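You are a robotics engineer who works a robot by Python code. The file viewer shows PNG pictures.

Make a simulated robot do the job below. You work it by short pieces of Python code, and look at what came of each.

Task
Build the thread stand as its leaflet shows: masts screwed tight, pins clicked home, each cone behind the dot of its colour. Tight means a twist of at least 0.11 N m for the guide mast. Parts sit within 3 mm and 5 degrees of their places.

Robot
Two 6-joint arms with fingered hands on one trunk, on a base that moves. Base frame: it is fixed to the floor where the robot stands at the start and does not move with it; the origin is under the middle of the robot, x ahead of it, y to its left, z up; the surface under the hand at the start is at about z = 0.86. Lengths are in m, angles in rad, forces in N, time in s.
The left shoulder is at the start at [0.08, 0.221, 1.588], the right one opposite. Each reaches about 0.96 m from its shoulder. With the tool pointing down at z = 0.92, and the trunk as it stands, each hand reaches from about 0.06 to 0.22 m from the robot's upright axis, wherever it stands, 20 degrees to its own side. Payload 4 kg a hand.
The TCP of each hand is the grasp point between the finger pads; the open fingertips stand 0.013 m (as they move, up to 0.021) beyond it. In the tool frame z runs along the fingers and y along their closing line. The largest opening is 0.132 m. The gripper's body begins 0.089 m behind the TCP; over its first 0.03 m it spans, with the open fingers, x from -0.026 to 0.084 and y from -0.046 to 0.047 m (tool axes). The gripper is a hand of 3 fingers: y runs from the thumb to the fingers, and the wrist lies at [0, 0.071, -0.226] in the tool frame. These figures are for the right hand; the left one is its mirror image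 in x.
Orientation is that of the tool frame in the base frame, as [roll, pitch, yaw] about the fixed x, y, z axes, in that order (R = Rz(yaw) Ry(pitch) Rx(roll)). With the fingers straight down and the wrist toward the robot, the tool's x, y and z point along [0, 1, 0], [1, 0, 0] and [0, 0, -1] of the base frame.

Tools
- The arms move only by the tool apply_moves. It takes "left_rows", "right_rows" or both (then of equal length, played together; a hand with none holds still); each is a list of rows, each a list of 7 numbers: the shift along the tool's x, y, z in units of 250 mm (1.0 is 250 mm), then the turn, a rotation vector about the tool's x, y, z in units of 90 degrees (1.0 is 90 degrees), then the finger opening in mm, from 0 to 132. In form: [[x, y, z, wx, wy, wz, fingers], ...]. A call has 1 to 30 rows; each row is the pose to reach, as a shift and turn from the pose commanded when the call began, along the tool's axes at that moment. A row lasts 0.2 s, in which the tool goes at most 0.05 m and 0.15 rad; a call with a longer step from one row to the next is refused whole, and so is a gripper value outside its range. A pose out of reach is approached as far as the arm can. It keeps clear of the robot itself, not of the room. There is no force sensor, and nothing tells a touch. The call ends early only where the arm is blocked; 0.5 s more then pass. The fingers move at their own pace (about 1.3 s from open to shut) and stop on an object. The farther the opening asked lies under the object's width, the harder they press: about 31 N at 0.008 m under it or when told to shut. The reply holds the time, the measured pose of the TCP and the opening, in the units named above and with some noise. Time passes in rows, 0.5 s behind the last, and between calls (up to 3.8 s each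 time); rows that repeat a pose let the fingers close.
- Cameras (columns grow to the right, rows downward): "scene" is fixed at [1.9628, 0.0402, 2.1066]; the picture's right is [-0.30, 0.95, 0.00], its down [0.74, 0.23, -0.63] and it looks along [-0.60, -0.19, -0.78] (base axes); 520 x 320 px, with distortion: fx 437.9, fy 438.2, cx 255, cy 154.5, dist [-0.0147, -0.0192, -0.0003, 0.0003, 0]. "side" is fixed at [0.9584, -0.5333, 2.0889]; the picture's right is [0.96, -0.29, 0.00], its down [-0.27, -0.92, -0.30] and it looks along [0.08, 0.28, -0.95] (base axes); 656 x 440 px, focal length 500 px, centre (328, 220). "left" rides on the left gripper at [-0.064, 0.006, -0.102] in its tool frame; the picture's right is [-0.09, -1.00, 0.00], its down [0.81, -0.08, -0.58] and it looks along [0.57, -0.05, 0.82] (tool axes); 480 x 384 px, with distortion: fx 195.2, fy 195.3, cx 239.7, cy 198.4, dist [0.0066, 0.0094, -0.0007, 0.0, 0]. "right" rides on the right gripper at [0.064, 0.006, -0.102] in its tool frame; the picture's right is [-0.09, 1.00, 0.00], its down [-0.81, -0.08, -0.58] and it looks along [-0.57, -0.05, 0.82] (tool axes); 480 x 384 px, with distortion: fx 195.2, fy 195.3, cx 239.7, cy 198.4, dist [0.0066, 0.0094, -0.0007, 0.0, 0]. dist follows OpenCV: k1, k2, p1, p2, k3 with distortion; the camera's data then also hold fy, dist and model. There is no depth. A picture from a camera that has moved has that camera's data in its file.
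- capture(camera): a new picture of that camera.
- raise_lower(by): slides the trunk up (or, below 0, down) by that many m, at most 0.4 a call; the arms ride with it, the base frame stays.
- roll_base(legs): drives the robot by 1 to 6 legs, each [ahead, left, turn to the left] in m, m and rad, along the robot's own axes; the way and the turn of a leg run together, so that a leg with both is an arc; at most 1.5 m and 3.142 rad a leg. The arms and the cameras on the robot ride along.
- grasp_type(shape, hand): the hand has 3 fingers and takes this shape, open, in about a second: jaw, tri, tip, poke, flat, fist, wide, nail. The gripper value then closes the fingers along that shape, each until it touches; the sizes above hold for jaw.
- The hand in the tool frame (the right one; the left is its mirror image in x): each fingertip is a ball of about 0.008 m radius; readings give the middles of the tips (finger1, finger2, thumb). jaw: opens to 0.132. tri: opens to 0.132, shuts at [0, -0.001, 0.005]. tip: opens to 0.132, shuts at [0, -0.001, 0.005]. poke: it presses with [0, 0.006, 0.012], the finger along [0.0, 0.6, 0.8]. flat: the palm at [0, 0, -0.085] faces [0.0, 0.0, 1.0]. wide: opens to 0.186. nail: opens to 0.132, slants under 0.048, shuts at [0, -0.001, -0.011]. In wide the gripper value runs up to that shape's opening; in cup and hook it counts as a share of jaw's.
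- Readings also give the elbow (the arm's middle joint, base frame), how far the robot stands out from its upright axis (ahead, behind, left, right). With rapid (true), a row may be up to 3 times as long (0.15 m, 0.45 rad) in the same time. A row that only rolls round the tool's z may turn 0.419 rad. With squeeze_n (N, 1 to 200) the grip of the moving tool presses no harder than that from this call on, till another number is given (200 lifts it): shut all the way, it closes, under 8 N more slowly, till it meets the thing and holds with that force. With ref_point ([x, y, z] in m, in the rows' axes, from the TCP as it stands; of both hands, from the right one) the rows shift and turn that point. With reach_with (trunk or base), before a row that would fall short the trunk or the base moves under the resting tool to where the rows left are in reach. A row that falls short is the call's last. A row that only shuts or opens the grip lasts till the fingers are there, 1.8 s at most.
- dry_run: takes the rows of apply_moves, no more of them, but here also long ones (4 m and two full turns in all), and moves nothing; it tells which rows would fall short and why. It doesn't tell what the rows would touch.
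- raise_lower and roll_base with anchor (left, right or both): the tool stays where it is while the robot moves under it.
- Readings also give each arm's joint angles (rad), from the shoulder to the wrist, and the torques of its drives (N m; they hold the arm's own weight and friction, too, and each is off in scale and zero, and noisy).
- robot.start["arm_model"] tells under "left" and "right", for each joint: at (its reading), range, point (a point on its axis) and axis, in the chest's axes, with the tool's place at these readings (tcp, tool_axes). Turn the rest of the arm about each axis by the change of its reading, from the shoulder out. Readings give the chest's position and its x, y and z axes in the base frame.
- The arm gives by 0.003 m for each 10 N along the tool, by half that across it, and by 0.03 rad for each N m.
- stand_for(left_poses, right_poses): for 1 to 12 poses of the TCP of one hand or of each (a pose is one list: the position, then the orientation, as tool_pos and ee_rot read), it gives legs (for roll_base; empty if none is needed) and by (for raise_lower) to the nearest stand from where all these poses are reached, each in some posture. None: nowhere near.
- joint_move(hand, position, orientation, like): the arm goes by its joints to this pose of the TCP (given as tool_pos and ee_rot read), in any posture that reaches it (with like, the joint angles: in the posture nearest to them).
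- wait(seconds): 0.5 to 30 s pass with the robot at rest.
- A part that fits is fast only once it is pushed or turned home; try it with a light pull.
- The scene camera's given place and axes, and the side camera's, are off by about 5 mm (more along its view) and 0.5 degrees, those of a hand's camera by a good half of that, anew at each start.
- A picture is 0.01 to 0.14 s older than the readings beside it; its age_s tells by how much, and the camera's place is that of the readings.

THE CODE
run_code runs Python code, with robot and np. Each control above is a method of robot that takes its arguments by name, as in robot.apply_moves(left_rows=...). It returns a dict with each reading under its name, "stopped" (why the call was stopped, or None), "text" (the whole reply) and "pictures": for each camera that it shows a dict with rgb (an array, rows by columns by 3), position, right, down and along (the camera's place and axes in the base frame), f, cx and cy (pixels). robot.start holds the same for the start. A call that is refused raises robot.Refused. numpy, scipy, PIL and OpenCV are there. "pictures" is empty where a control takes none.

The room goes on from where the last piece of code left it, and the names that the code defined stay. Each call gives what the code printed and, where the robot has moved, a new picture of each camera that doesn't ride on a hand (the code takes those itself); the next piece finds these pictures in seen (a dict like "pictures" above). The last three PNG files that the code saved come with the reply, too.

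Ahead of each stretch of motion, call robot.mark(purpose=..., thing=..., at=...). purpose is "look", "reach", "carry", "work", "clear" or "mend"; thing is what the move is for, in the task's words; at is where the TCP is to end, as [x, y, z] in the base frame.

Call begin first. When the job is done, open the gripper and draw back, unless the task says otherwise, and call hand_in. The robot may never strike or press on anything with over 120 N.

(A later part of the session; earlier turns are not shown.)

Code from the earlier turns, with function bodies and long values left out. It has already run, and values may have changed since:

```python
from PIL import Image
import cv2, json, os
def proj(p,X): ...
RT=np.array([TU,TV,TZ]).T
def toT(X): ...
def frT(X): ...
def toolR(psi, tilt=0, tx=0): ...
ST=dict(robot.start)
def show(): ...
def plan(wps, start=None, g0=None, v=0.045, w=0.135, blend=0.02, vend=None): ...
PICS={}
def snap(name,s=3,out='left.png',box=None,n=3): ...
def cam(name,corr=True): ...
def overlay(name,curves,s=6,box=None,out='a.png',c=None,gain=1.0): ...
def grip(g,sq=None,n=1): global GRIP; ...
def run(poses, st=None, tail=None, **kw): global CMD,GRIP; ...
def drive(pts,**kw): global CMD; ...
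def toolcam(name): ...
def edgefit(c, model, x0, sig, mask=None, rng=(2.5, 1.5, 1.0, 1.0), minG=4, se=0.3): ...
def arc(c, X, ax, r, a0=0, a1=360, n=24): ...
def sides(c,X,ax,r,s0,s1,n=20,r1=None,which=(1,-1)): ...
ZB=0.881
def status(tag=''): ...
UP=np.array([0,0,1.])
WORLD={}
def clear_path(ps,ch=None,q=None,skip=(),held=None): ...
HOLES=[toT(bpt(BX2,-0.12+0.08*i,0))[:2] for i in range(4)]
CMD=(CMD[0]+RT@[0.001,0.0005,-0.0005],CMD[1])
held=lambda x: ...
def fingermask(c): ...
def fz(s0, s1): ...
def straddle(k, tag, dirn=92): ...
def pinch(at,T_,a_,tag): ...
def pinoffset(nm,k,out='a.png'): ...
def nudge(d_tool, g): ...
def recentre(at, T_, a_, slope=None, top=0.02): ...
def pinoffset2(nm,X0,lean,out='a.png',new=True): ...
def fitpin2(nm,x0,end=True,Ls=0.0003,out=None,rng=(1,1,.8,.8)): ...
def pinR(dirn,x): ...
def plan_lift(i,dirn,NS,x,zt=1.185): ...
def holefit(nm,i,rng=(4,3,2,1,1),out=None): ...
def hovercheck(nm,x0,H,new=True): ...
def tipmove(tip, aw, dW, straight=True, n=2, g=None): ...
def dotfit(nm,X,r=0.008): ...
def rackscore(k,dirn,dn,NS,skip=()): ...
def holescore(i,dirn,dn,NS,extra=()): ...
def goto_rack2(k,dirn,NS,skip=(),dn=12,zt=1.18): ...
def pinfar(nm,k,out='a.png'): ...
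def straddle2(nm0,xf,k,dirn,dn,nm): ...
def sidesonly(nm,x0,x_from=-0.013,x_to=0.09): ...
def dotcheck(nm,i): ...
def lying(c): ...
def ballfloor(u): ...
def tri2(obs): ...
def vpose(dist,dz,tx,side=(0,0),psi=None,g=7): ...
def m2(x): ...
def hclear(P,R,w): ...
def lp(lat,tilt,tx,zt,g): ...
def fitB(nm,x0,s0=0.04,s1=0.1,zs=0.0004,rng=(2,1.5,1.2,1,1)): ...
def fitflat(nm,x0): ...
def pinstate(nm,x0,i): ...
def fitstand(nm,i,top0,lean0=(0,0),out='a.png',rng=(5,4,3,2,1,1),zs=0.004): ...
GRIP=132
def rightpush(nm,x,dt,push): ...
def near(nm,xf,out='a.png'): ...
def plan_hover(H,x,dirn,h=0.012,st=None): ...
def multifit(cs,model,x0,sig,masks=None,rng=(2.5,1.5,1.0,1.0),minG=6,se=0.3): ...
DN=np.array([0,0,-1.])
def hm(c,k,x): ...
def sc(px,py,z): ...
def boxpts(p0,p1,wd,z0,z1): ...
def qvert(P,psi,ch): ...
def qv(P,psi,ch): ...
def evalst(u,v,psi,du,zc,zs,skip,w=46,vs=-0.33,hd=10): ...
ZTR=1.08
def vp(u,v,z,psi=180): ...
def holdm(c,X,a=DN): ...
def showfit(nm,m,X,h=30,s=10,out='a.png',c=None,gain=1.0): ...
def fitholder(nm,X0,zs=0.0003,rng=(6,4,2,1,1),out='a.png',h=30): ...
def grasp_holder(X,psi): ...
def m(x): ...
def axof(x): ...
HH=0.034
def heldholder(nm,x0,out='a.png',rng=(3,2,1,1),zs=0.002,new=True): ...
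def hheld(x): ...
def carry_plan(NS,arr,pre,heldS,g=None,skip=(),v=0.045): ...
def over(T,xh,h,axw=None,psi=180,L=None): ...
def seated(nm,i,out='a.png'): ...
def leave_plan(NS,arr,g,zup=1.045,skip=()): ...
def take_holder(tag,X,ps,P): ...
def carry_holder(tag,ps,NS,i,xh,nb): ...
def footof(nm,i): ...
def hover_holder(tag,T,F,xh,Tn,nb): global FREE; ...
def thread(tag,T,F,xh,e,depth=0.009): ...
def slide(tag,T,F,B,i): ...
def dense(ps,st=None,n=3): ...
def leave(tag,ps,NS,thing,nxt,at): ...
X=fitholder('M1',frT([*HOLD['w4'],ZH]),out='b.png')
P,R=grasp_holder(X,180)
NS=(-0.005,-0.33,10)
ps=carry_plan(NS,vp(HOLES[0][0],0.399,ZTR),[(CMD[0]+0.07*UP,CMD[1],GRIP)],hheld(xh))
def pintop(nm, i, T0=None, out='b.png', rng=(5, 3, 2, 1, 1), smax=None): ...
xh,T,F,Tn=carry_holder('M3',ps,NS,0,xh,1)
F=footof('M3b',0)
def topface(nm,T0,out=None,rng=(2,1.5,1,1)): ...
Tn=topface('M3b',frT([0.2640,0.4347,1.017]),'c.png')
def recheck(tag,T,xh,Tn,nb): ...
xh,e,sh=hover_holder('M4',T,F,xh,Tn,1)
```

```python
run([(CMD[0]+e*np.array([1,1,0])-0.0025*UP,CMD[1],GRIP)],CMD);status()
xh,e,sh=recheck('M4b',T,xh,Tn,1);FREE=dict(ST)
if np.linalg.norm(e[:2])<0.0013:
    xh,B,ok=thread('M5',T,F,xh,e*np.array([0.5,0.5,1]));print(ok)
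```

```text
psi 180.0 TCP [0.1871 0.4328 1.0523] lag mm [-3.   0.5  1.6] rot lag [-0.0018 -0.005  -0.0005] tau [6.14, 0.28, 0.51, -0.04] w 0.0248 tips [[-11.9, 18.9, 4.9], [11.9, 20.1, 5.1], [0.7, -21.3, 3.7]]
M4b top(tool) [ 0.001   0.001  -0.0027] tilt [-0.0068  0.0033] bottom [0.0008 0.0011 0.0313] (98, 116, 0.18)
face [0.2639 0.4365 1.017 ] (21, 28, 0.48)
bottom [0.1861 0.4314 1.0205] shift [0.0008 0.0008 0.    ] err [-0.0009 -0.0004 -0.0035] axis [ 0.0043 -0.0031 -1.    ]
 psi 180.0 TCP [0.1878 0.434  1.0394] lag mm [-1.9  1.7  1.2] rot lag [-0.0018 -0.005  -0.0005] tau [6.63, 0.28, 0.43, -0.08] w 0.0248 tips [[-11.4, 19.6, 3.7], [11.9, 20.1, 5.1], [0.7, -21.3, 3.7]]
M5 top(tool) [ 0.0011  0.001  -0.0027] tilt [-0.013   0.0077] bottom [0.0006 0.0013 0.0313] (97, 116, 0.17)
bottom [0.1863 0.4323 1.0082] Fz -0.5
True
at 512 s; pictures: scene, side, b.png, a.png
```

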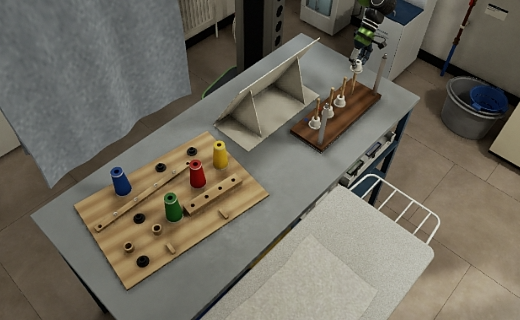

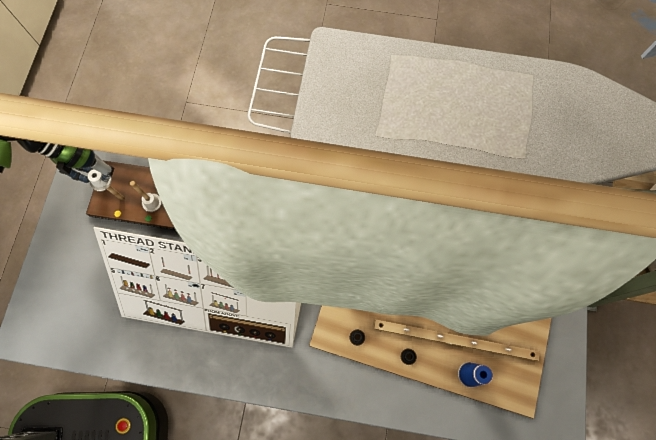

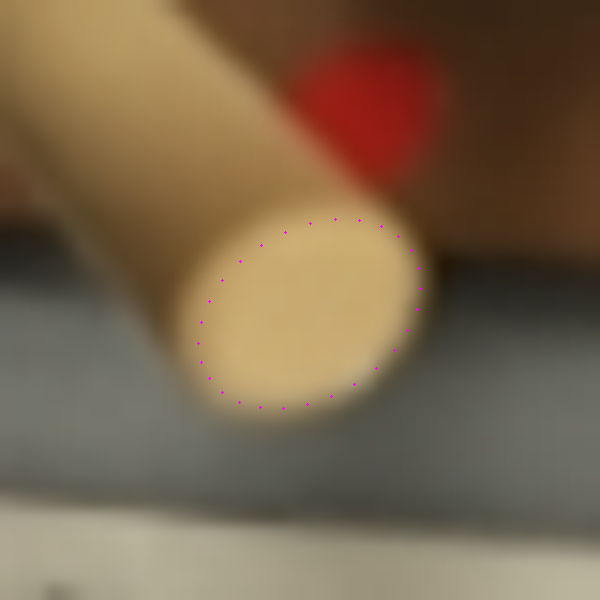

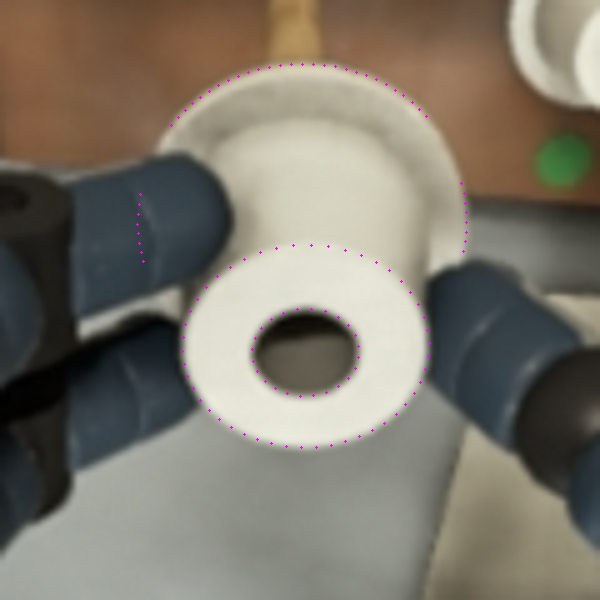

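```python
slide('M6',T,F,B,0)
CONES={'yel':(0.798,0.313),'red':(0.909,0.3156),'grn':(1.050,0.358),'blu':(1.1036,0.155)}
tiles=[]
for k,nms in [('yel',['A2','J1']),('red',['J1','K1']),('grn',['J1','K1']),('grn',['L1','K2a']),('blu',['M1','C4'])]:
    for nm in nms:
        c=cam(nm);X=frT([*CONES[k],0.925]);uv=proj(c,X).astype(int);d=np.linalg.norm(X-c['position']);h=int(0.075*195/d*1.25)
        tiles.append(np.array(Image.fromarray(c['rgb']).crop((uv[0]-h,uv[1]-h,uv[0]+h,uv[1]+h)).resize((380,380),Image.BICUBIC)))
Image.fromarray(np.vstack([np.hstack(tiles[:5]),np.hstack(tiles[5:])])).save('b.png')
```

```text
psi 180.0 TCP [0.1873 0.435  0.934 ] lag mm [-2.   1.8 -1.2] rot lag [-0.0018 -0.005  -0.0005] tau [6.29, 0.31, 0.31, -0.06] w 0.0248 tips [[-12.0, 18.9, 5.2], [11.9, 20.1, 5.1], [0.7, -21.3, 3.7]]
Fz -0.2
holder top [0.1861 0.4342 0.9154] height 0.0344 (49, 68, 0.25)
at 515 s; pictures: scene, side, a.png, b.png
```

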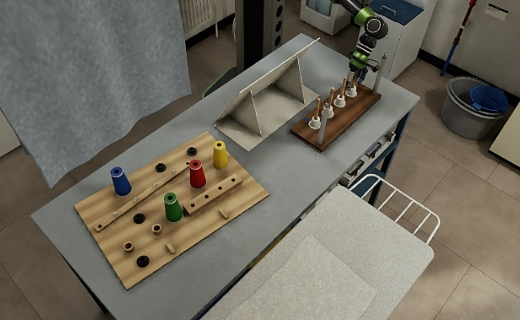

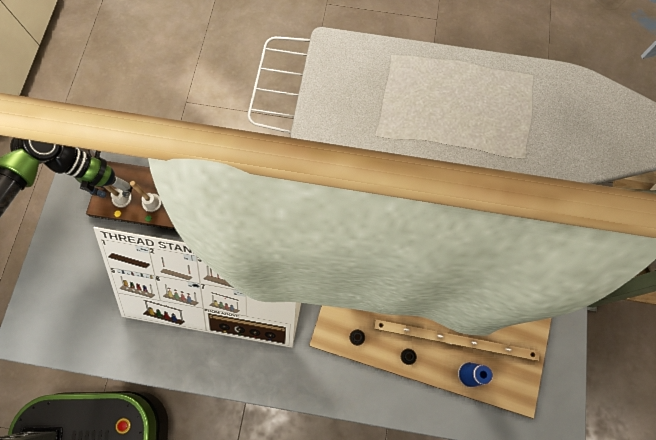

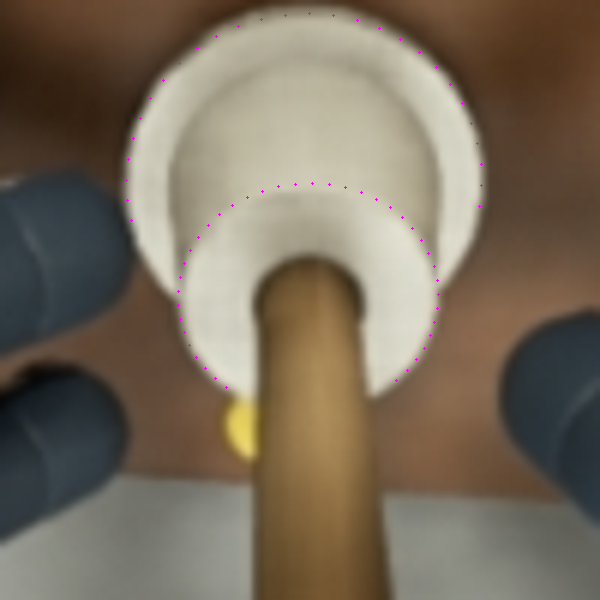

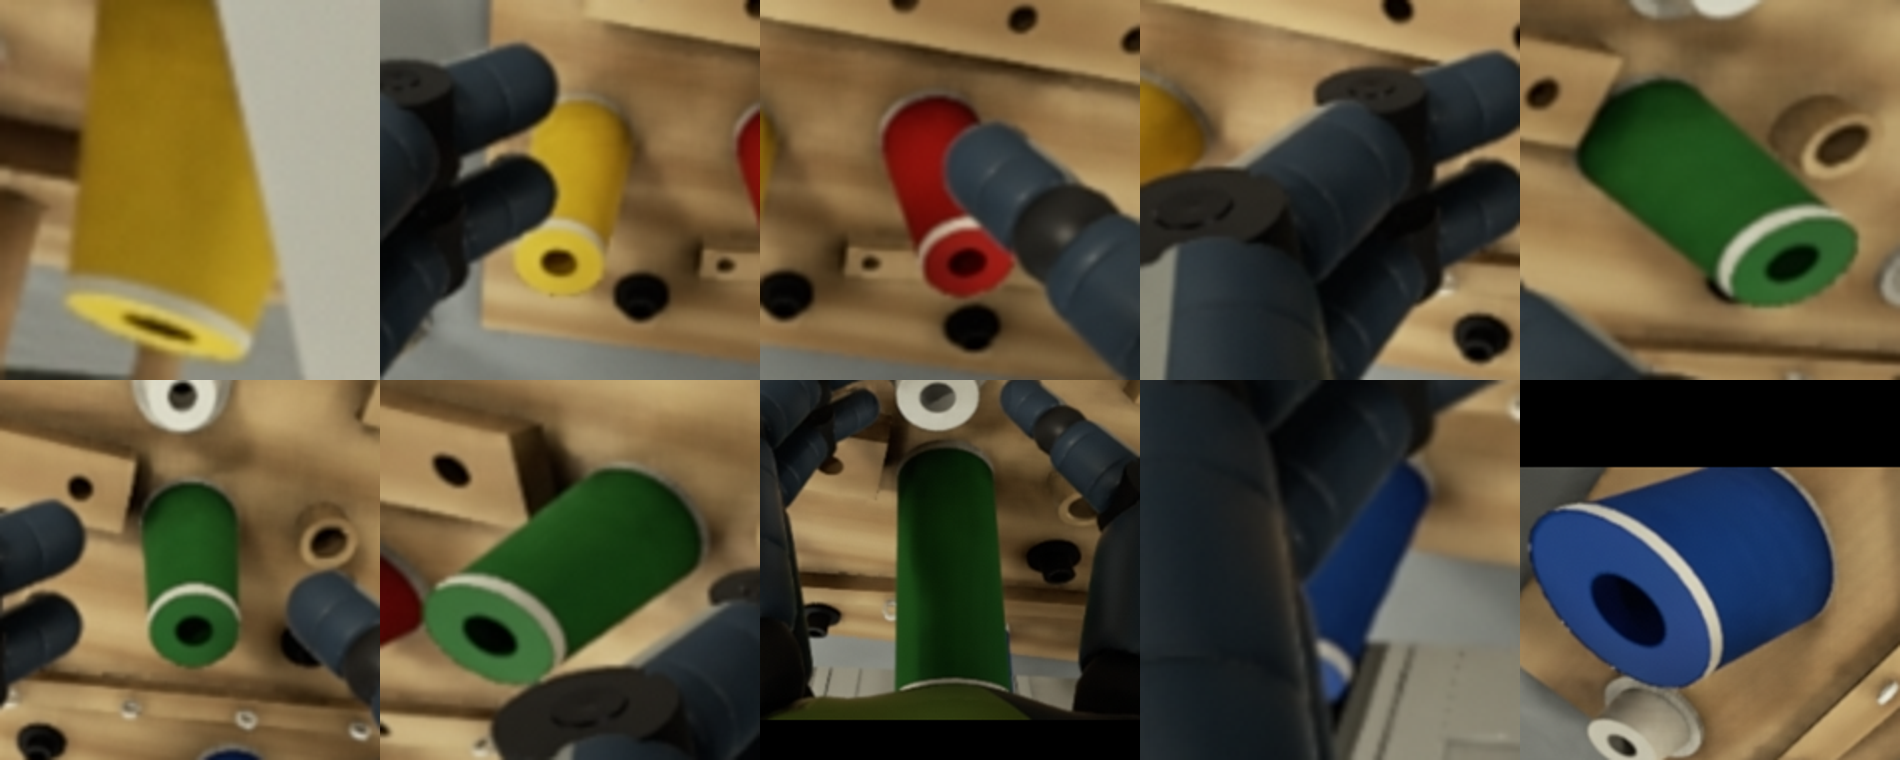

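```python
views=[('K1','grn'),('J1','grn'),('L1','grn'),('C4','blu'),('J1','yel'),('A2','yel'),('J1','red')]
cs=[cam(n) for n,_ in views]
def cm(c,k,x):
    zt,rt,rb,h,r2=x[:5];X=frT([*CONES[views[k][1]],zt])+np.array([x[5+2*k],x[6+2*k],0])
    return [arc(c,X,DN,rt,90,270,24),arc(c,X,DN,rb,0,360,14),arc(c,X+DN*h,DN,r2,-70,70,24)]+sides(c,X,DN,rt,0.008,h-0.005,14,r1=r2-(r2-rt)*0.05)
x,sd,info=multifit(cs,cm,[0.9728,0.02,0.008,0.099,0.0275]+[0]*14,[.002,.002,.001,.004,.002]+[.003]*14,[fingermask(c) if views[k][1]!='blu' else (lambda uv:np.ones(len(uv),bool)) for k,c in enumerate(cs)],rng=(3,2,1.5,1,1));print(x[:5],sd[:5],x[5:].reshape(-1,2)*1000,info)
t=[]
for k,c in enumerate(cs[:6]):
    uv=proj(c,frT([*CONES[views[k][1]],0.925])).astype(int);t.append(overlay(views[k][0],[a for a,_ in cm(c,k,x)],5,(uv[0]-55,uv[1]-55,uv[0]+55,uv[1]+55),None))
Image.fromarray(np.vstack([np.hstack(t[i:i+3]) for i in (0,3)])).save('a.png')
for nm,(u,v) in [('h1',HOLES[0][:2]),('h4',HOLES[3][:2])]:
  for zc in (1.57,1.587):
    print(nm,zc,[evalst(u,v,180,du,zc,((0.98,0),(1.16,-0.04)),('q'+nm[1],)) for du in (0.19,0.25)])
```

```text
[0.9726 0.0192 0.0078 0.0983 0.0273] [0.0003 0.0001 0.     0.0002 0.0001] [[-1.6571 -0.973 ]
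 [-1.8923 -0.1669]
 [-0.68   -0.7104]
 [ 0.8818  0.6918]
 [-2.7793 -2.6043]
 [-4.2727 -1.5402]
 [-1.9796 -0.7078]] [(89, 0.25), (86, 0.23), (86, 0.27), (77, 0.25), (69, 0.31), (66, 0.31), (75, 0.24)]
h1 1.57 [('q4min 1.11 q6min -1.88 q1 1.25 q7 2.04', (0.0168, 'q2')), ('q4min 1.04 q6min -1.80 q1 1.14 q7 2.11', (0.0168, 'q2'))]
h1 1.587 [('q4min 1.04 q6min -1.85 q1 1.25 q7 2.01', (0.0168, 'q2')), ('q4min 0.97 q6min -1.77 q1 1.14 q7 2.08', (0.0168, 'q2'))]
h4 1.57 [('q4min 1.09 q6min -1.88 q1 1.25 q7 2.04', (0.0187, 'q3')), ('q4min 1.02 q6min -1.80 q1 1.15 q7 2.10', (0.0187, 'q3'))]
h4 1.587 [('q4min 1.02 q6min -1.85 q1 1.25 q7 2.01', (0.0187, 'q3')), ('q4min 0.95 q6min -1.77 q1 1.15 q7 2.08', (0.0187, 'q3'))]
at 515 s; pictures: a.png
```

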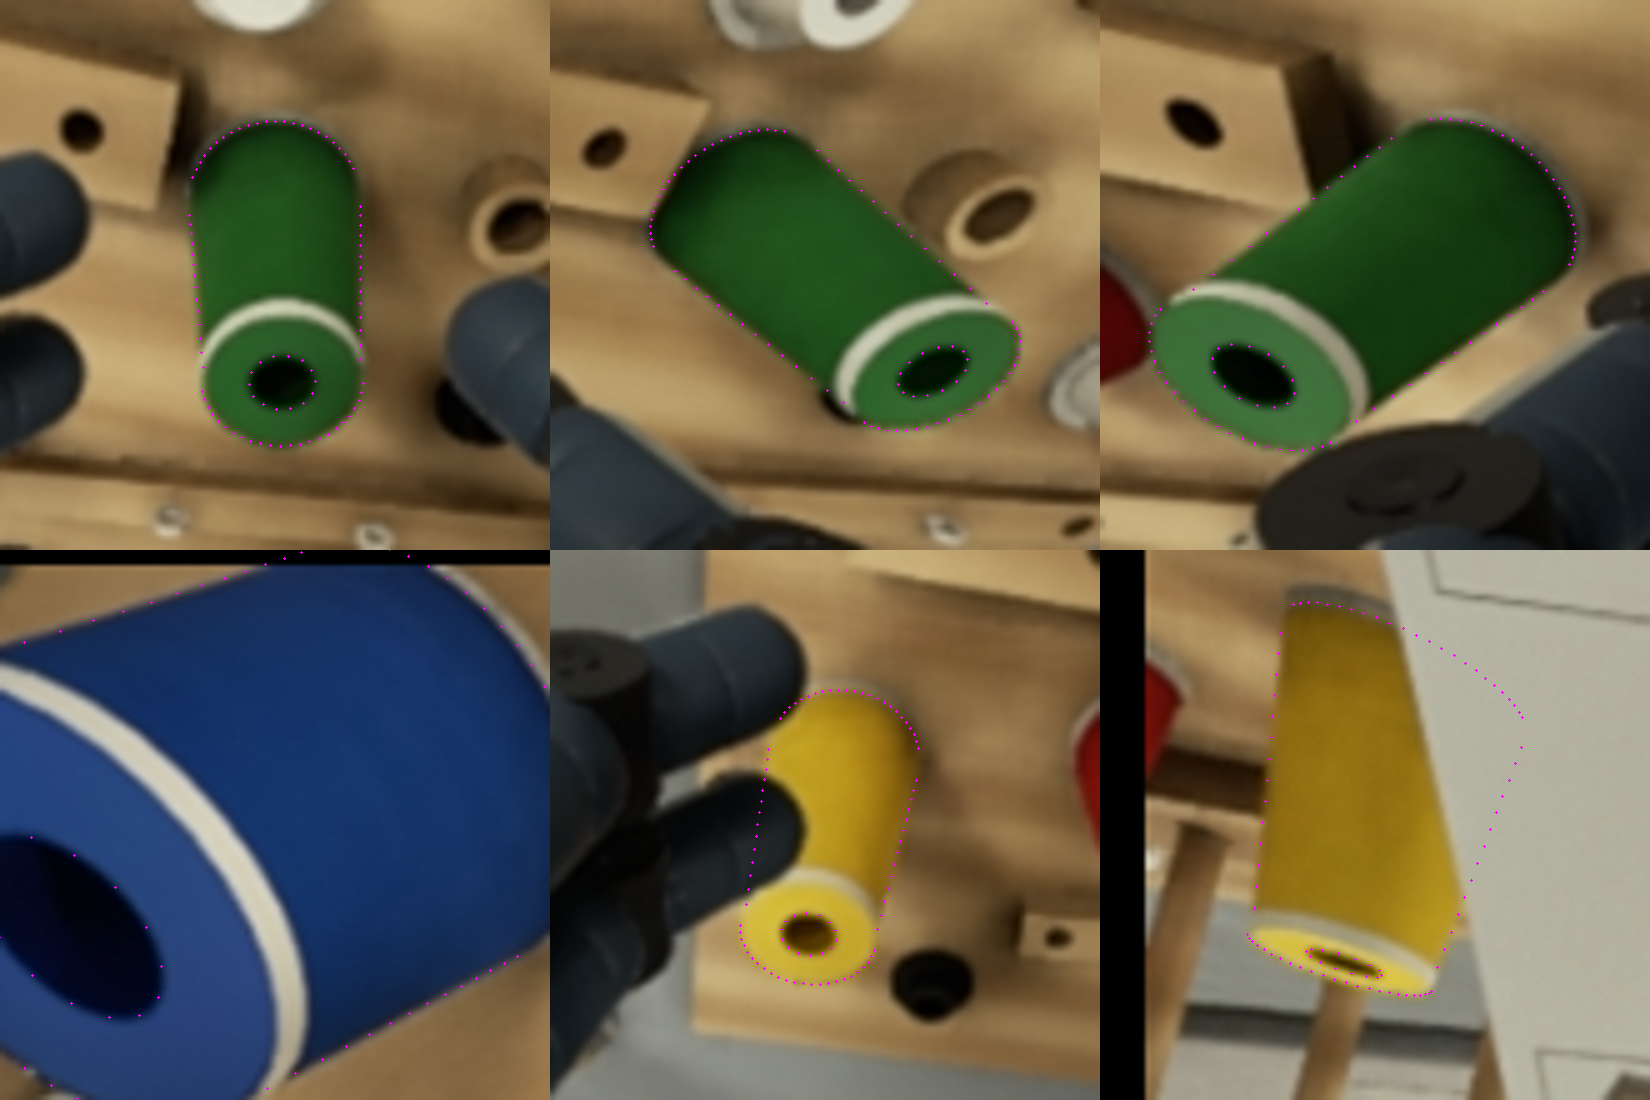

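```python
CONES={'yel':(0.7955,0.311),'red':(0.907,0.315),'grn':(1.0485,0.3574),'blu':(1.1045,0.1557)};ZCT=0.9726;LC=0.105
def fmask2(c,k=9):
    im=c['rgb'].astype(float);R_,G_,B_=im[...,0],im[...,1],im[...,2];f_=(B_>=G_-5)&(B_>=R_-5)&(B_-G_<28)&(im.mean(2)<125)
    f_=cv2.morphologyEx(f_.astype(np.uint8),cv2.MORPH_OPEN,np.ones((k,k)))
    n,lab,stt,_=cv2.connectedComponentsWithStats(f_);f_=np.isin(lab,[i for i in range(1,n) if stt[i,4]>900]).astype(np.uint8);f_=cv2.dilate(f_,np.ones((7,7)))
    return lambda uv: f_[np.clip(uv[:,1].round().astype(int),0,383),np.clip(uv[:,0].round().astype(int),0,479)]==0
def conem(c,X,a=DN):
    X=np.array(X);return [arc(c,X,a,0.0192,90,270,28),arc(c,X,a,0.0192,-70,70,16),arc(c,X,a,0.0079,0,360,20),arc(c,X+a*0.0983,a,0.0273,-70,70,24)]+sides(c,X,a,0.0199,0.008,0.093,14,r1=0.0269)
def fitcone(nm,X0,zs=0.0003,rng=(5,3,2,1,1),out='a.png',h=50):
    c=cam(nm);x,sd,info=edgefit(c,lambda x:conem(c,x),X0,[.006,.006,zs],fmask2(c),rng=rng)
    print('cone',toT(x),'tool',(x-c['t'])@c['R'],sd,info)
    if out: showfit(nm,conem(c,x),x+0.04*DN,h,600//(2*h),out)
    return x
def grasp_cone(X,psi=180):
    R=toolR(psi);return X-0.013*UP-R@np.array([0,0.0013,0]),R
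NS=(0.89,-0.33,10)
ps=leave_plan(NS,vp(CONES['blu'][0],0.41,1.06),56)
leave('N',ps,NS,"white cone seat","blue cone",frT([*CONES['blu'],0.96]))
X=fitcone('N1',frT([*CONES['blu'],ZCT]))
P,R=grasp_cone(X)
ps=plan([(P+0.06*UP,R,56),(P,R,56)],start=CMD,blend=0.02);print(clear_path(dense(ps),skip=('blu',)),clear_path(dense(ps))[0])
Image.fromarray(PICS['N0']['rgb']).resize((1200,960),Image.BICUBIC).save('c.png')
```

```text
{'n': 5, 'err': 0.0, 'margin': 0.37, 'q4': 0.94, 'clear': (0.0134, 'q1'), 'at': 0} (0.033, 'q3', np.float64(0.21)) hov [0.1985 0.4024 1.06  ]
t 522.8 TCP(T) [1.1019 0.4041 1.0606] psi 179.8 z(T) [ 0.0036  0.002  -1.    ] grip 0.0556 stand [ 0.892 -0.339  9.487] chest z 1.5712
  q [1.215, 0.389, 0.0, 1.435, 0.691, -1.646, 1.871] tau [1.53, 17.65, -0.25, 6.5, 0.16, 0.57, -0.06]
cone [1.1039 0.1541 0.9723] tool [ 0.2499 -0.002   0.0875] [0.0002 0.0003 0.0002] (116, 116, 0.31)
({'n': 24, 'err': 0.0, 'margin': 0.35, 'q4': 1.45, 'clear': (0.0616, 'grn'), 'at': 6}, array([ 1.0217, -0.2679,  0.    ,  1.9066,  0.6504, -1.3837,  1.9106])) {'n': 24, 'err': 0.0, 'margin': 0.35, 'q4': 1.45, 'clear': (0.0067, 'blu'), 'at': 23}
at 523 s; pictures: scene, side, a.png, c.png
```

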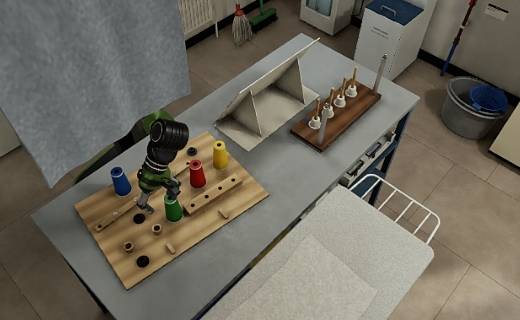

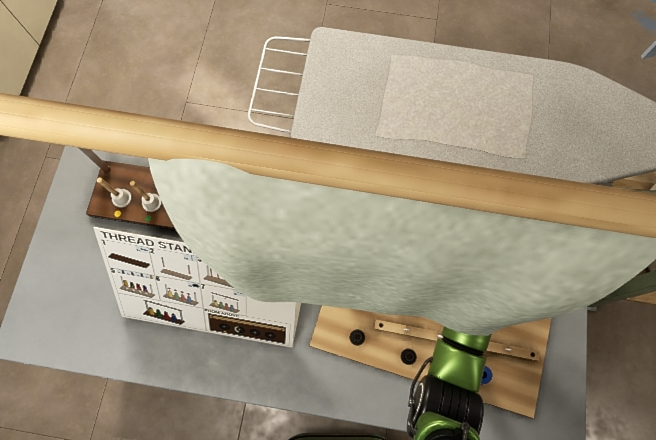

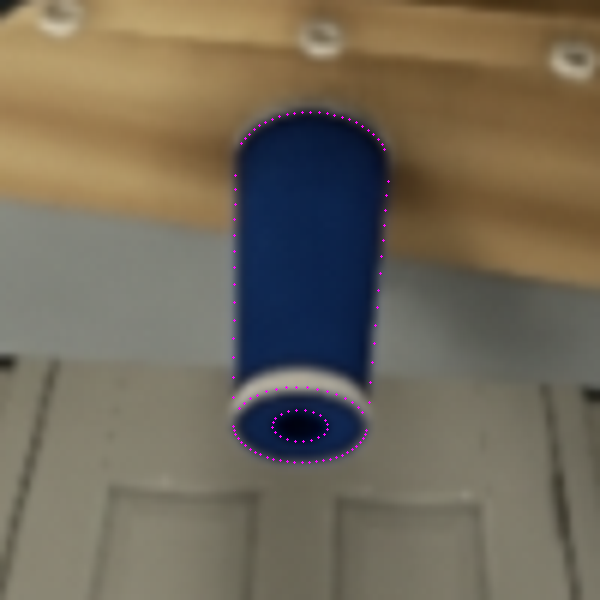

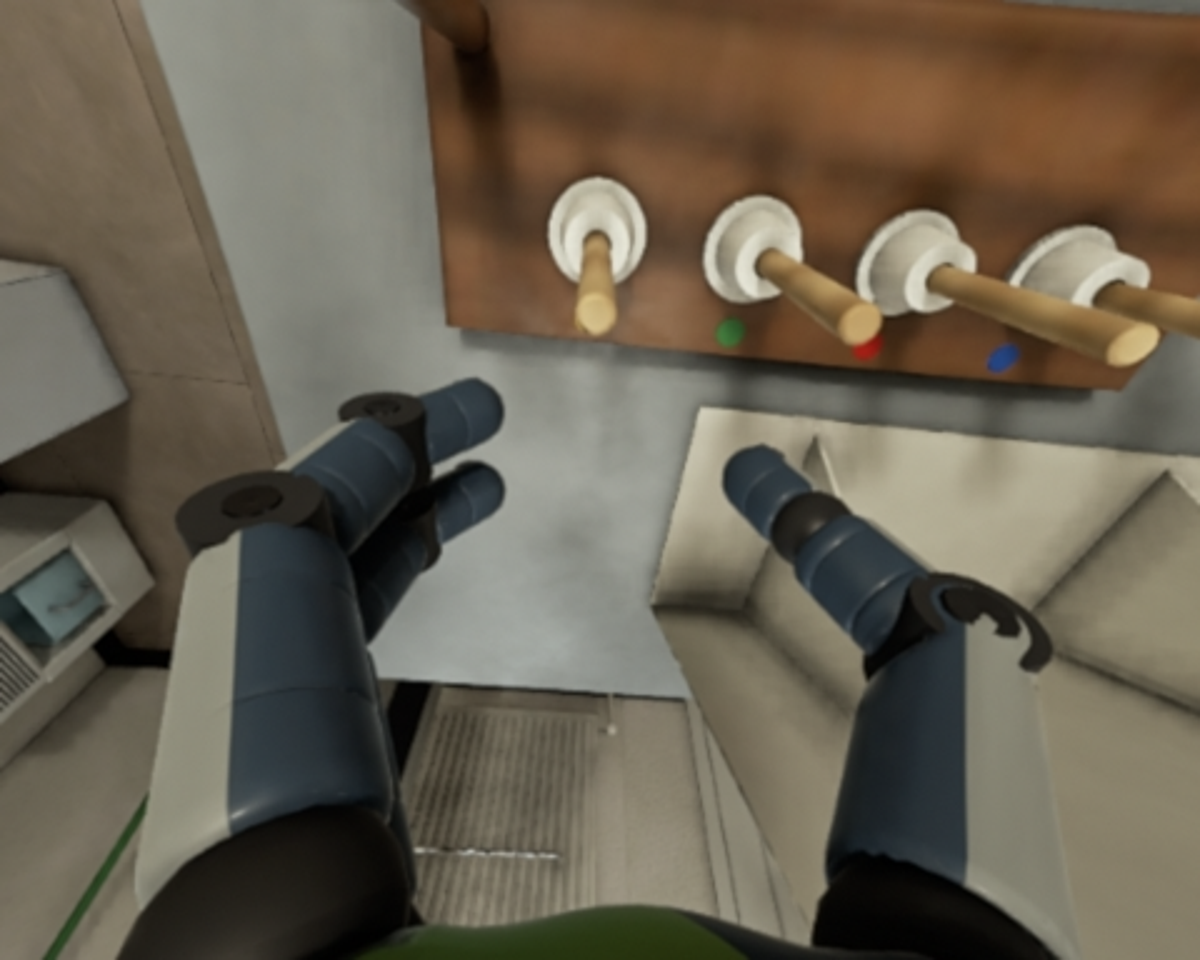

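```python
def heldcone(nm,x0,out='a.png',rng=(3,2,1,1),zs=0.002,new=True):
    if new: snap(nm,out=None)
    c=toolcam(nm);m=lambda x:conem(c,np.array(x[:3]),axof(x))
    x,sd,info=edgefit(c,m,x0,[.003,.003,zs,.04,.04],fmask2(c),rng=rng)
    print(nm,'top(tool)',x[:3],'tilt',x[3:],'bottom',x[:3]+axof(x)*LC,'sd',sd[2:],info)
    if out: showfit(nm,m(x),x[:3]+[0,0,0.025],80,4,out,c=c)
    return x
def take_cone(tag,X,ps,P,thing):
    robot.mark(purpose="reach",thing=thing,at=list(map(float,P)))
    run(ps,CMD);snap(tag+'a',out=None)
    X2=fitcone(tag+'a',X,zs=0.001,h=75,out='b.png',rng=(7,5,3,2,1,1));c=cam(tag+'a');t=(X2-c['t'])@c['R'];e=t-np.array([0,0.0013,-0.013]);print('offset',e)
    assert abs(e).max()<0.006
    e[2]=0
    if abs(e).max()>0.002: run([(CMD[0]+CMD[1]@e,CMD[1],GRIP)],CMD,tail=30,squeeze_n=12)
    else: grip(30,sq=12)
    status();x=heldcone(tag+'b',[0,0.0013,t[2],0,0],rng=(4,3,2,1,1));return x
xc=take_cone('N2',X,ps,P,"blue cone")
```

```text
cone [1.104  0.1541 0.972 ] tool [ 0.0011  0.0014 -0.0129] [0.     0.0001 0.0001] (115, 116, 0.32)
offset [0.0011 0.0001 0.0001]
 psi 179.7 TCP [1.1052 0.1558 0.9594] lag mm [-0.   1.7  0.1] rot lag [ 0.002   0.0006 -0.0046] tau [6.87, 0.24, 0.54, -0.01] w 0.0344 tips [[-12.5, 24.1, 4.5], [11.9, 25.2, 5.1], [0.8, -24.9, 3.6]]
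N2b top(tool) [ 0.002   0.0017 -0.0128] tilt [-0.0045 -0.0029] bottom [0.0015 0.0013 0.0922] sd [0.0001 0.001  0.0009] (95, 116, 0.24)
at 527 s; pictures: scene, side, b.png, a.png
```

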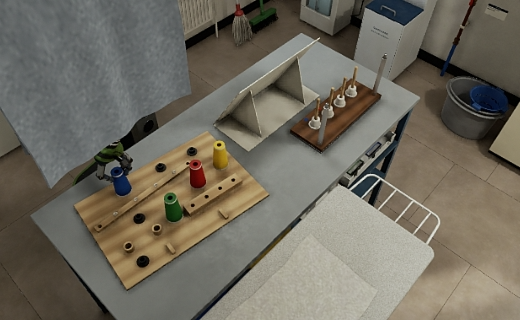

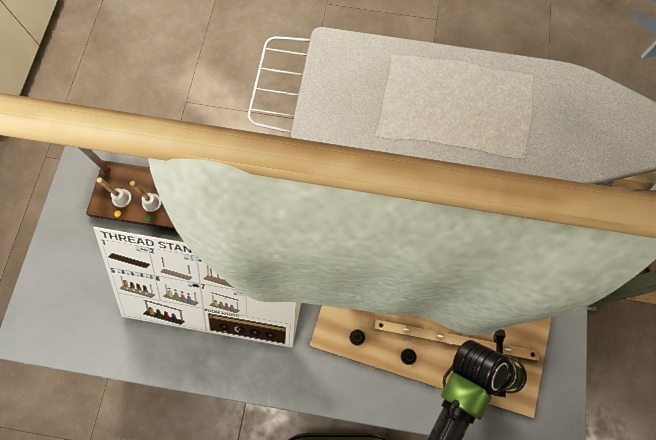

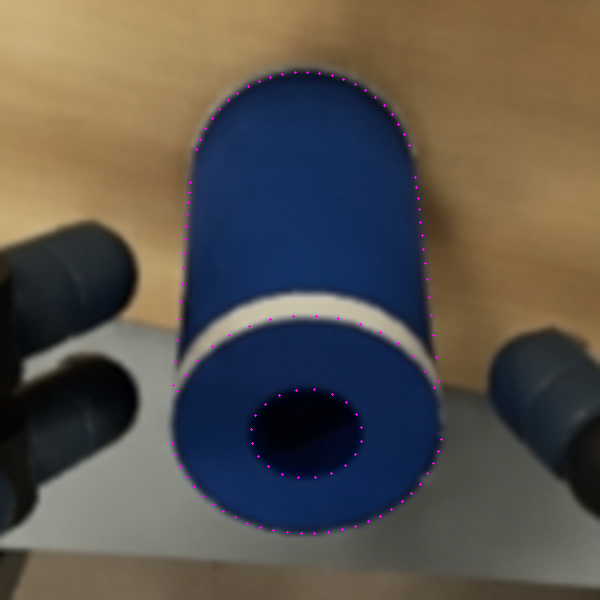

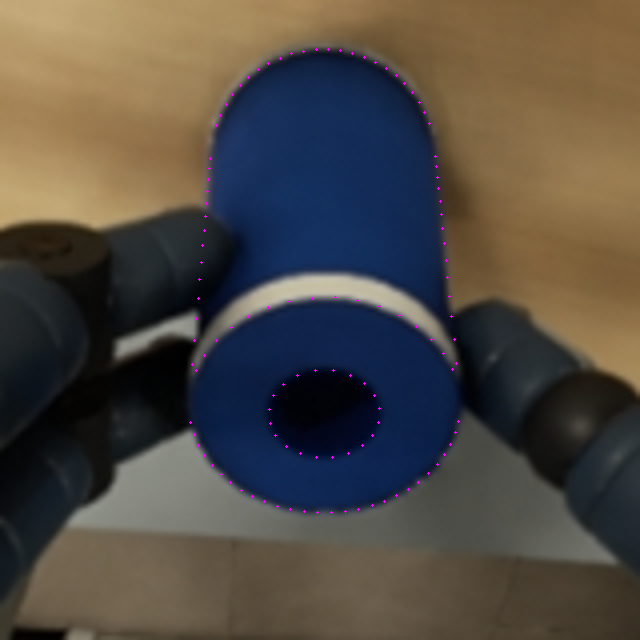

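```python
WORLD.pop('blu',None)
robot.mark(purpose="carry",thing="blue cone",at=list(map(float,frT([*HOLES[3][:2],0.977]))))
S0=dict(ST)
run(plan([(CMD[0]+0.03*UP,CMD[1],GRIP)],start=CMD,v=0.02),CMD);status()
xc=heldcone('N3',xc);print('Fz',fz(S0,ST))
def cheld(x): return np.vstack([[*(x[:3]+axof(x)*s),0.0192+0.0088*s/LC] for s in np.linspace(0.015,0.085,8)]+[[*(x[:3]+axof(x)*0.101+0.024*np.array([np.cos(t),np.sin(t),0])),0.004] for t in np.arange(0,6.28,0.3)]+[[*(x[:3]+axof(x)*0.101+0.012*np.array([np.cos(t),np.sin(t),0])),0.004] for t in np.arange(0,6.28,0.6)])
NS=(0.21,-0.33,10);ZTC=1.14
ps=carry_plan(NS,vp(HOLES[3][0],0.397,ZTC),[(CMD[0]+0.09*UP+RT@np.array([0,0.03,0]),CMD[1],GRIP)],cheld(xc),v=0.04)
```

```text
psi 179.7 TCP [1.107  0.1545 0.9885] lag mm [ 1.7  0.5 -0.8] rot lag [ 0.002  -0.0016 -0.0046] tau [7.36, 0.2, 0.47, -0.02] w 0.0344 tips [[-12.5, 24.1, 4.5], [11.9, 25.2, 5.1], [0.8, -24.9, 3.6]]
N3 top(tool) [ 0.0021  0.0016 -0.0128] tilt [-0.0086 -0.0052] bottom [0.0012 0.001  0.0922] sd [0.0001 0.001  0.0009] (95, 116, 0.23)
Fz -0.43651707408959806
{'n': 9, 'err': 0.0, 'margin': 0.2, 'q4': 1.63, 'clear': (0.0451, 'bar'), 'at': 0} (0.033, 'q4', np.float64(1.0)) hov [1.1141 0.3859 1.14  ]
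at 528 s; pictures: scene, side, a.png
```

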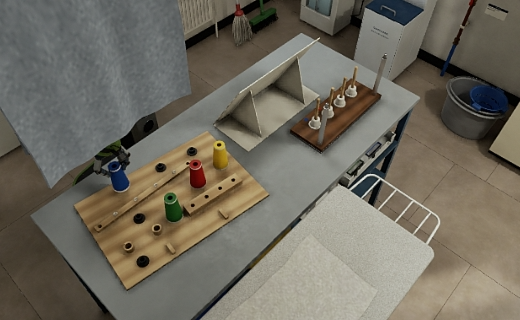

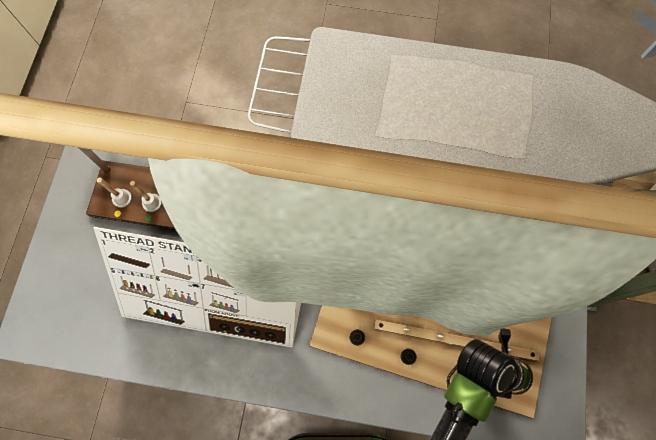

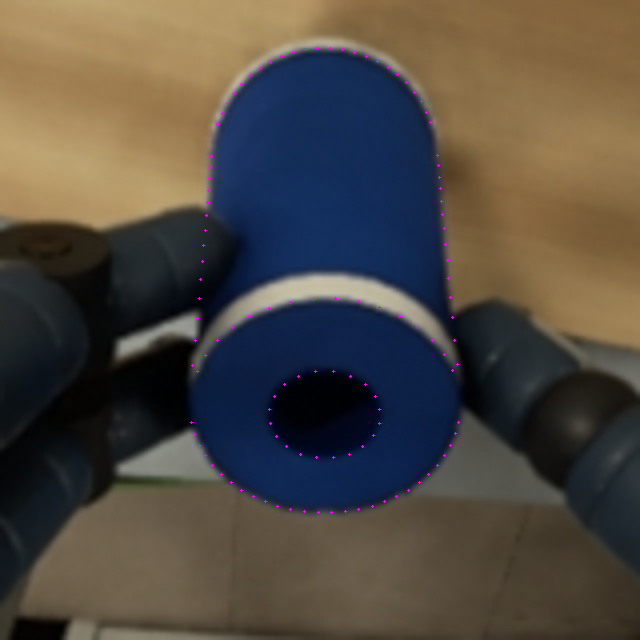

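```python
def carry_cone(tag,ps,NS,i,xc,nb,thing):
    robot.mark(purpose="carry",thing=thing,at=list(map(float,frT([*HOLES[i][:2],0.977]))))
    run(ps,CMD);x=heldcone(tag+'a',xc,out=None);status()
    assert abs(x[:3]-xc[:3]).max()<0.003 and abs(x[3:]).max()<0.12
    drive([NS]);show();x=heldcone(tag+'b',x)
    T,F=pintop(tag+'b',i,rng=(3,2,1,1));Image.fromarray(PICS[tag+'b']['rgb']).crop((60,20,420,260)).resize((1080,720),Image.BICUBIC).save('c.png');return x,T,F
xc,T,F=carry_cone('N4',ps,NS,3,xc,2,"blue cone")
```

```text
N4a top(tool) [ 0.0021  0.0015 -0.0127] tilt [-0.0089 -0.0056] bottom [0.0011 0.0009 0.0923] sd [0.0001 0.001  0.0009] (103, 116, 0.22)
 psi 179.4 TCP [1.116  0.3882 1.14  ] lag mm [1.9 2.4 0. ] rot lag [-0.003   0.0026 -0.0017] tau [6.39, 0.29, 0.48, -0.09] w 0.0344 tips [[-12.5, 24.1, 4.5], [11.9, 25.2, 5.1], [0.8, -24.9, 3.6]]
t 534.6 TCP(T) [0.4208 0.394  1.14  ] psi 179.5 z(T) [-0.0006 -0.005  -1.    ] grip 0.0344 stand [ 0.2   -0.329  9.717] chest z 1.5702
  q [1.183, 0.414, 0.0, 1.641, 0.707, -1.813, 2.04] tau [1.52, 18.32, -0.42, 6.55, 0.17, 0.67, -0.06]
N4b top(tool) [ 0.0018  0.0016 -0.0131] tilt [-0.007  -0.0057] bottom [0.0011 0.001  0.0919] sd [0.0001 0.001  0.0009] (95, 116, 0.26)
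pin 4 top [0.4252 0.4374 1.017 ] foot [0.4257 0.4352 0.881 ] lean [-0.0005  0.0022  0.136 ] (70, 70, 0.29)
at 535 s; pictures: scene, side, a.png, b.png, c.png
```

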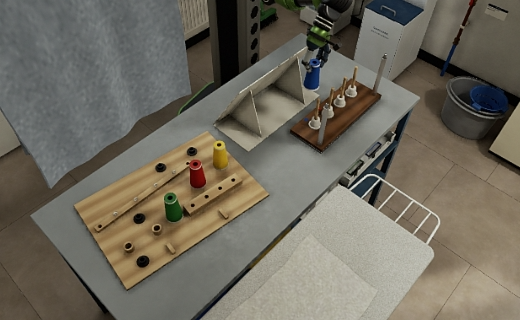

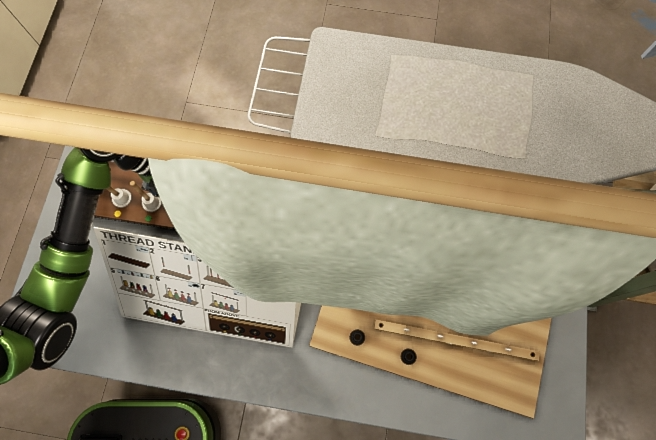

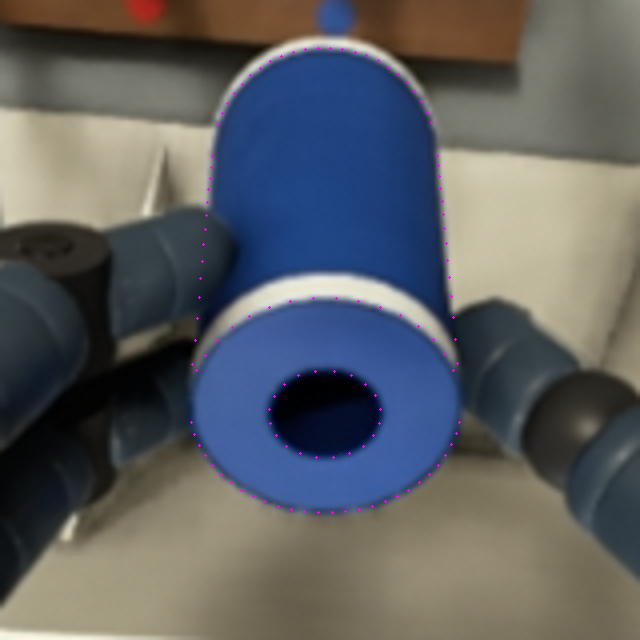

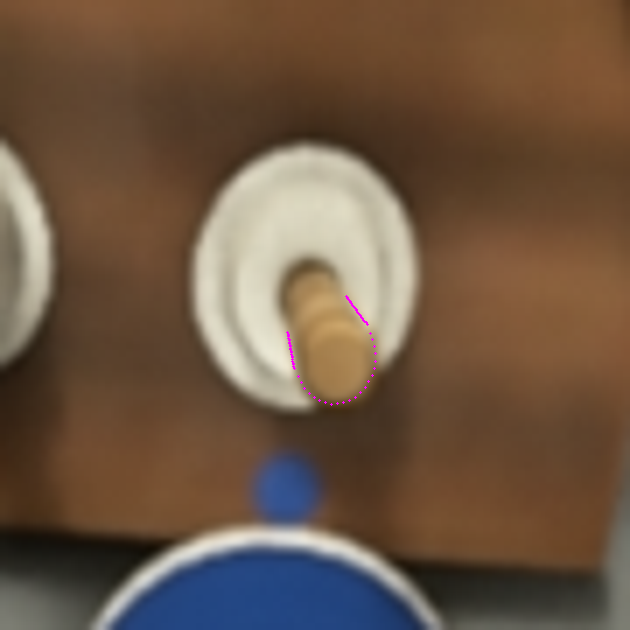

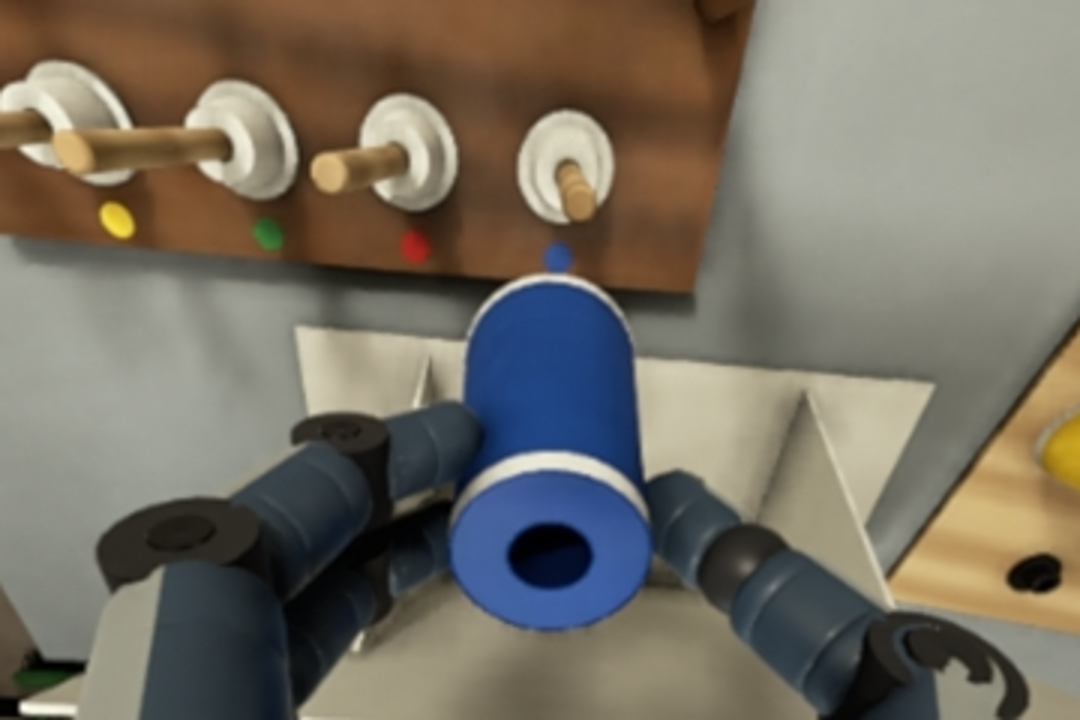

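```python
def flange(nm,i,out=None):
    c=cam(nm);m=lambda x:[arc(c,[x[0],x[1],ZB+0.003],DN,0.0243,0,360,48)]
    x,sd,info=edgefit(c,m,frT([*HOLES[i][:2],ZB])[:2],[.004,.004],fmask2(c),rng=(3,2,1,1));F=np.array([*x,ZB]);print('holder',i+1,'centre',toT(F),info)
    if out: showfit(nm,m(x),F,30,10,out)
    return F
F=flange('N4b',3);Tn=topface('N4b',frT([0.3448,0.4375,1.017]))
def recheck_c(tag,T,xc,Tn,s=0.03):
    x=heldcone(tag,xc);c=cam(tag);B=c['t']+c['R']@(x[:3]+axof(x)*LC);aw=c['R']@axof(x)
    Tb=topface(tag,Tn,'b.png');sh=(Tb-Tn)*0.6;E=B-aw*s;e=T+sh-E;e[2]=T[2]-B[2]
    print('bottom',toT(B),'shift',(Tb-Tn)@RT,'err',e@RT,'axis',aw@RT,'Fz %.1f'%fz(FREE,ST));return x,e,B
def hover_cone(tag,T,F,xc,Tn,h=0.006):
    global FREE
    P,R=over(T,xc,h,None,L=LC)
    ps=plan([(P+(0.018+max(0,0.006-h))*UP,R,GRIP),(P,R,GRIP)],start=CMD,v=0.025,blend=0.008);info=clear_path(dense(ps),held=cheld(xc))[0];print(info)
    assert info['clear'][0]>0.002 or h<0,info
    run(ps,CMD);status();FREE=dict(ST);return recheck_c(tag,T,xc,Tn)
xc,e,B=hover_cone('N5',T,F,xc,Tn)
```

```text
holder 4 centre [0.4245 0.4374 0.881 ] (48, 48, 0.17)
face [0.3432 0.4383 1.017 ] (27, 28, 0.36)
{'n': 12, 'err': 0.0, 'margin': 0.2, 'q4': 1.4, 'clear': (-0.0003, 'q4'), 'at': 11}
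Traceback (most recent call last):
  File "code274", line 17, in <module>
    xc,e,B=hover_cone('N5',T,F,xc,Tn)
           ~~~~~~~~~~^^^^^^^^^^^^^^^^
  File "code274", line 15, in hover_cone
    assert info['clear'][0]>0.002 or h<0,info
           ^^^^^^^^^^^^^^^^^^^^^^^^^^^^^
AssertionError: {'n': 12, 'err': 0.0, 'margin': 0.2, 'q4': 1.4, 'clear': (-0.0003, 'q4'), 'at': 11}
at 535 s; pictures: none, as the robot has not moved
```

```python
def cheld(x): return np.vstack([[*(x[:3]+axof(x)*s),0.0192+0.0088*s/LC] for s in np.linspace(0.015,0.079,8)]+[[*(x[:3]+axof(x)*0.101+r*np.array([np.cos(t),np.sin(t),0])),0.004] for r in (0.024,0.012) for t in np.arange(0,6.28,0.3)])
xc,e,B=hover_cone('N5',T,F,xc,Tn)
```

```text
{'n': 12, 'err': 0.0, 'margin': 0.2, 'q4': 1.4, 'clear': (0.0062, 'q4'), 'at': 11}
 psi 180.0 TCP [0.4267 0.4384 1.1164] lag mm [-0.  -0.7  1.5] rot lag [ 0.003  -0.0021 -0.0006] tau [7.5, 0.27, 0.45, -0.01] w 0.0344 tips [[-12.5, 24.1, 4.5], [11.9, 25.2, 5.1], [0.8, -24.9, 3.6]]
N5 top(tool) [ 0.0026  0.0013 -0.0116] tilt [-0.0126 -0.0044] bottom [0.0013 0.0009 0.0934] sd [0.0001 0.001  0.001 ] (99, 116, 0.3)
face [0.3437 0.438  1.017 ] (28, 28, 0.46)
bottom [0.4262 0.4363 1.0225] shift [ 0.0005 -0.0003  0.    ] err [-0.0005  0.0012 -0.0055] axis [ 0.0024  0.0076 -1.    ] Fz -0.0
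at 537 s; pictures: scene, side, a.png, b.png
```

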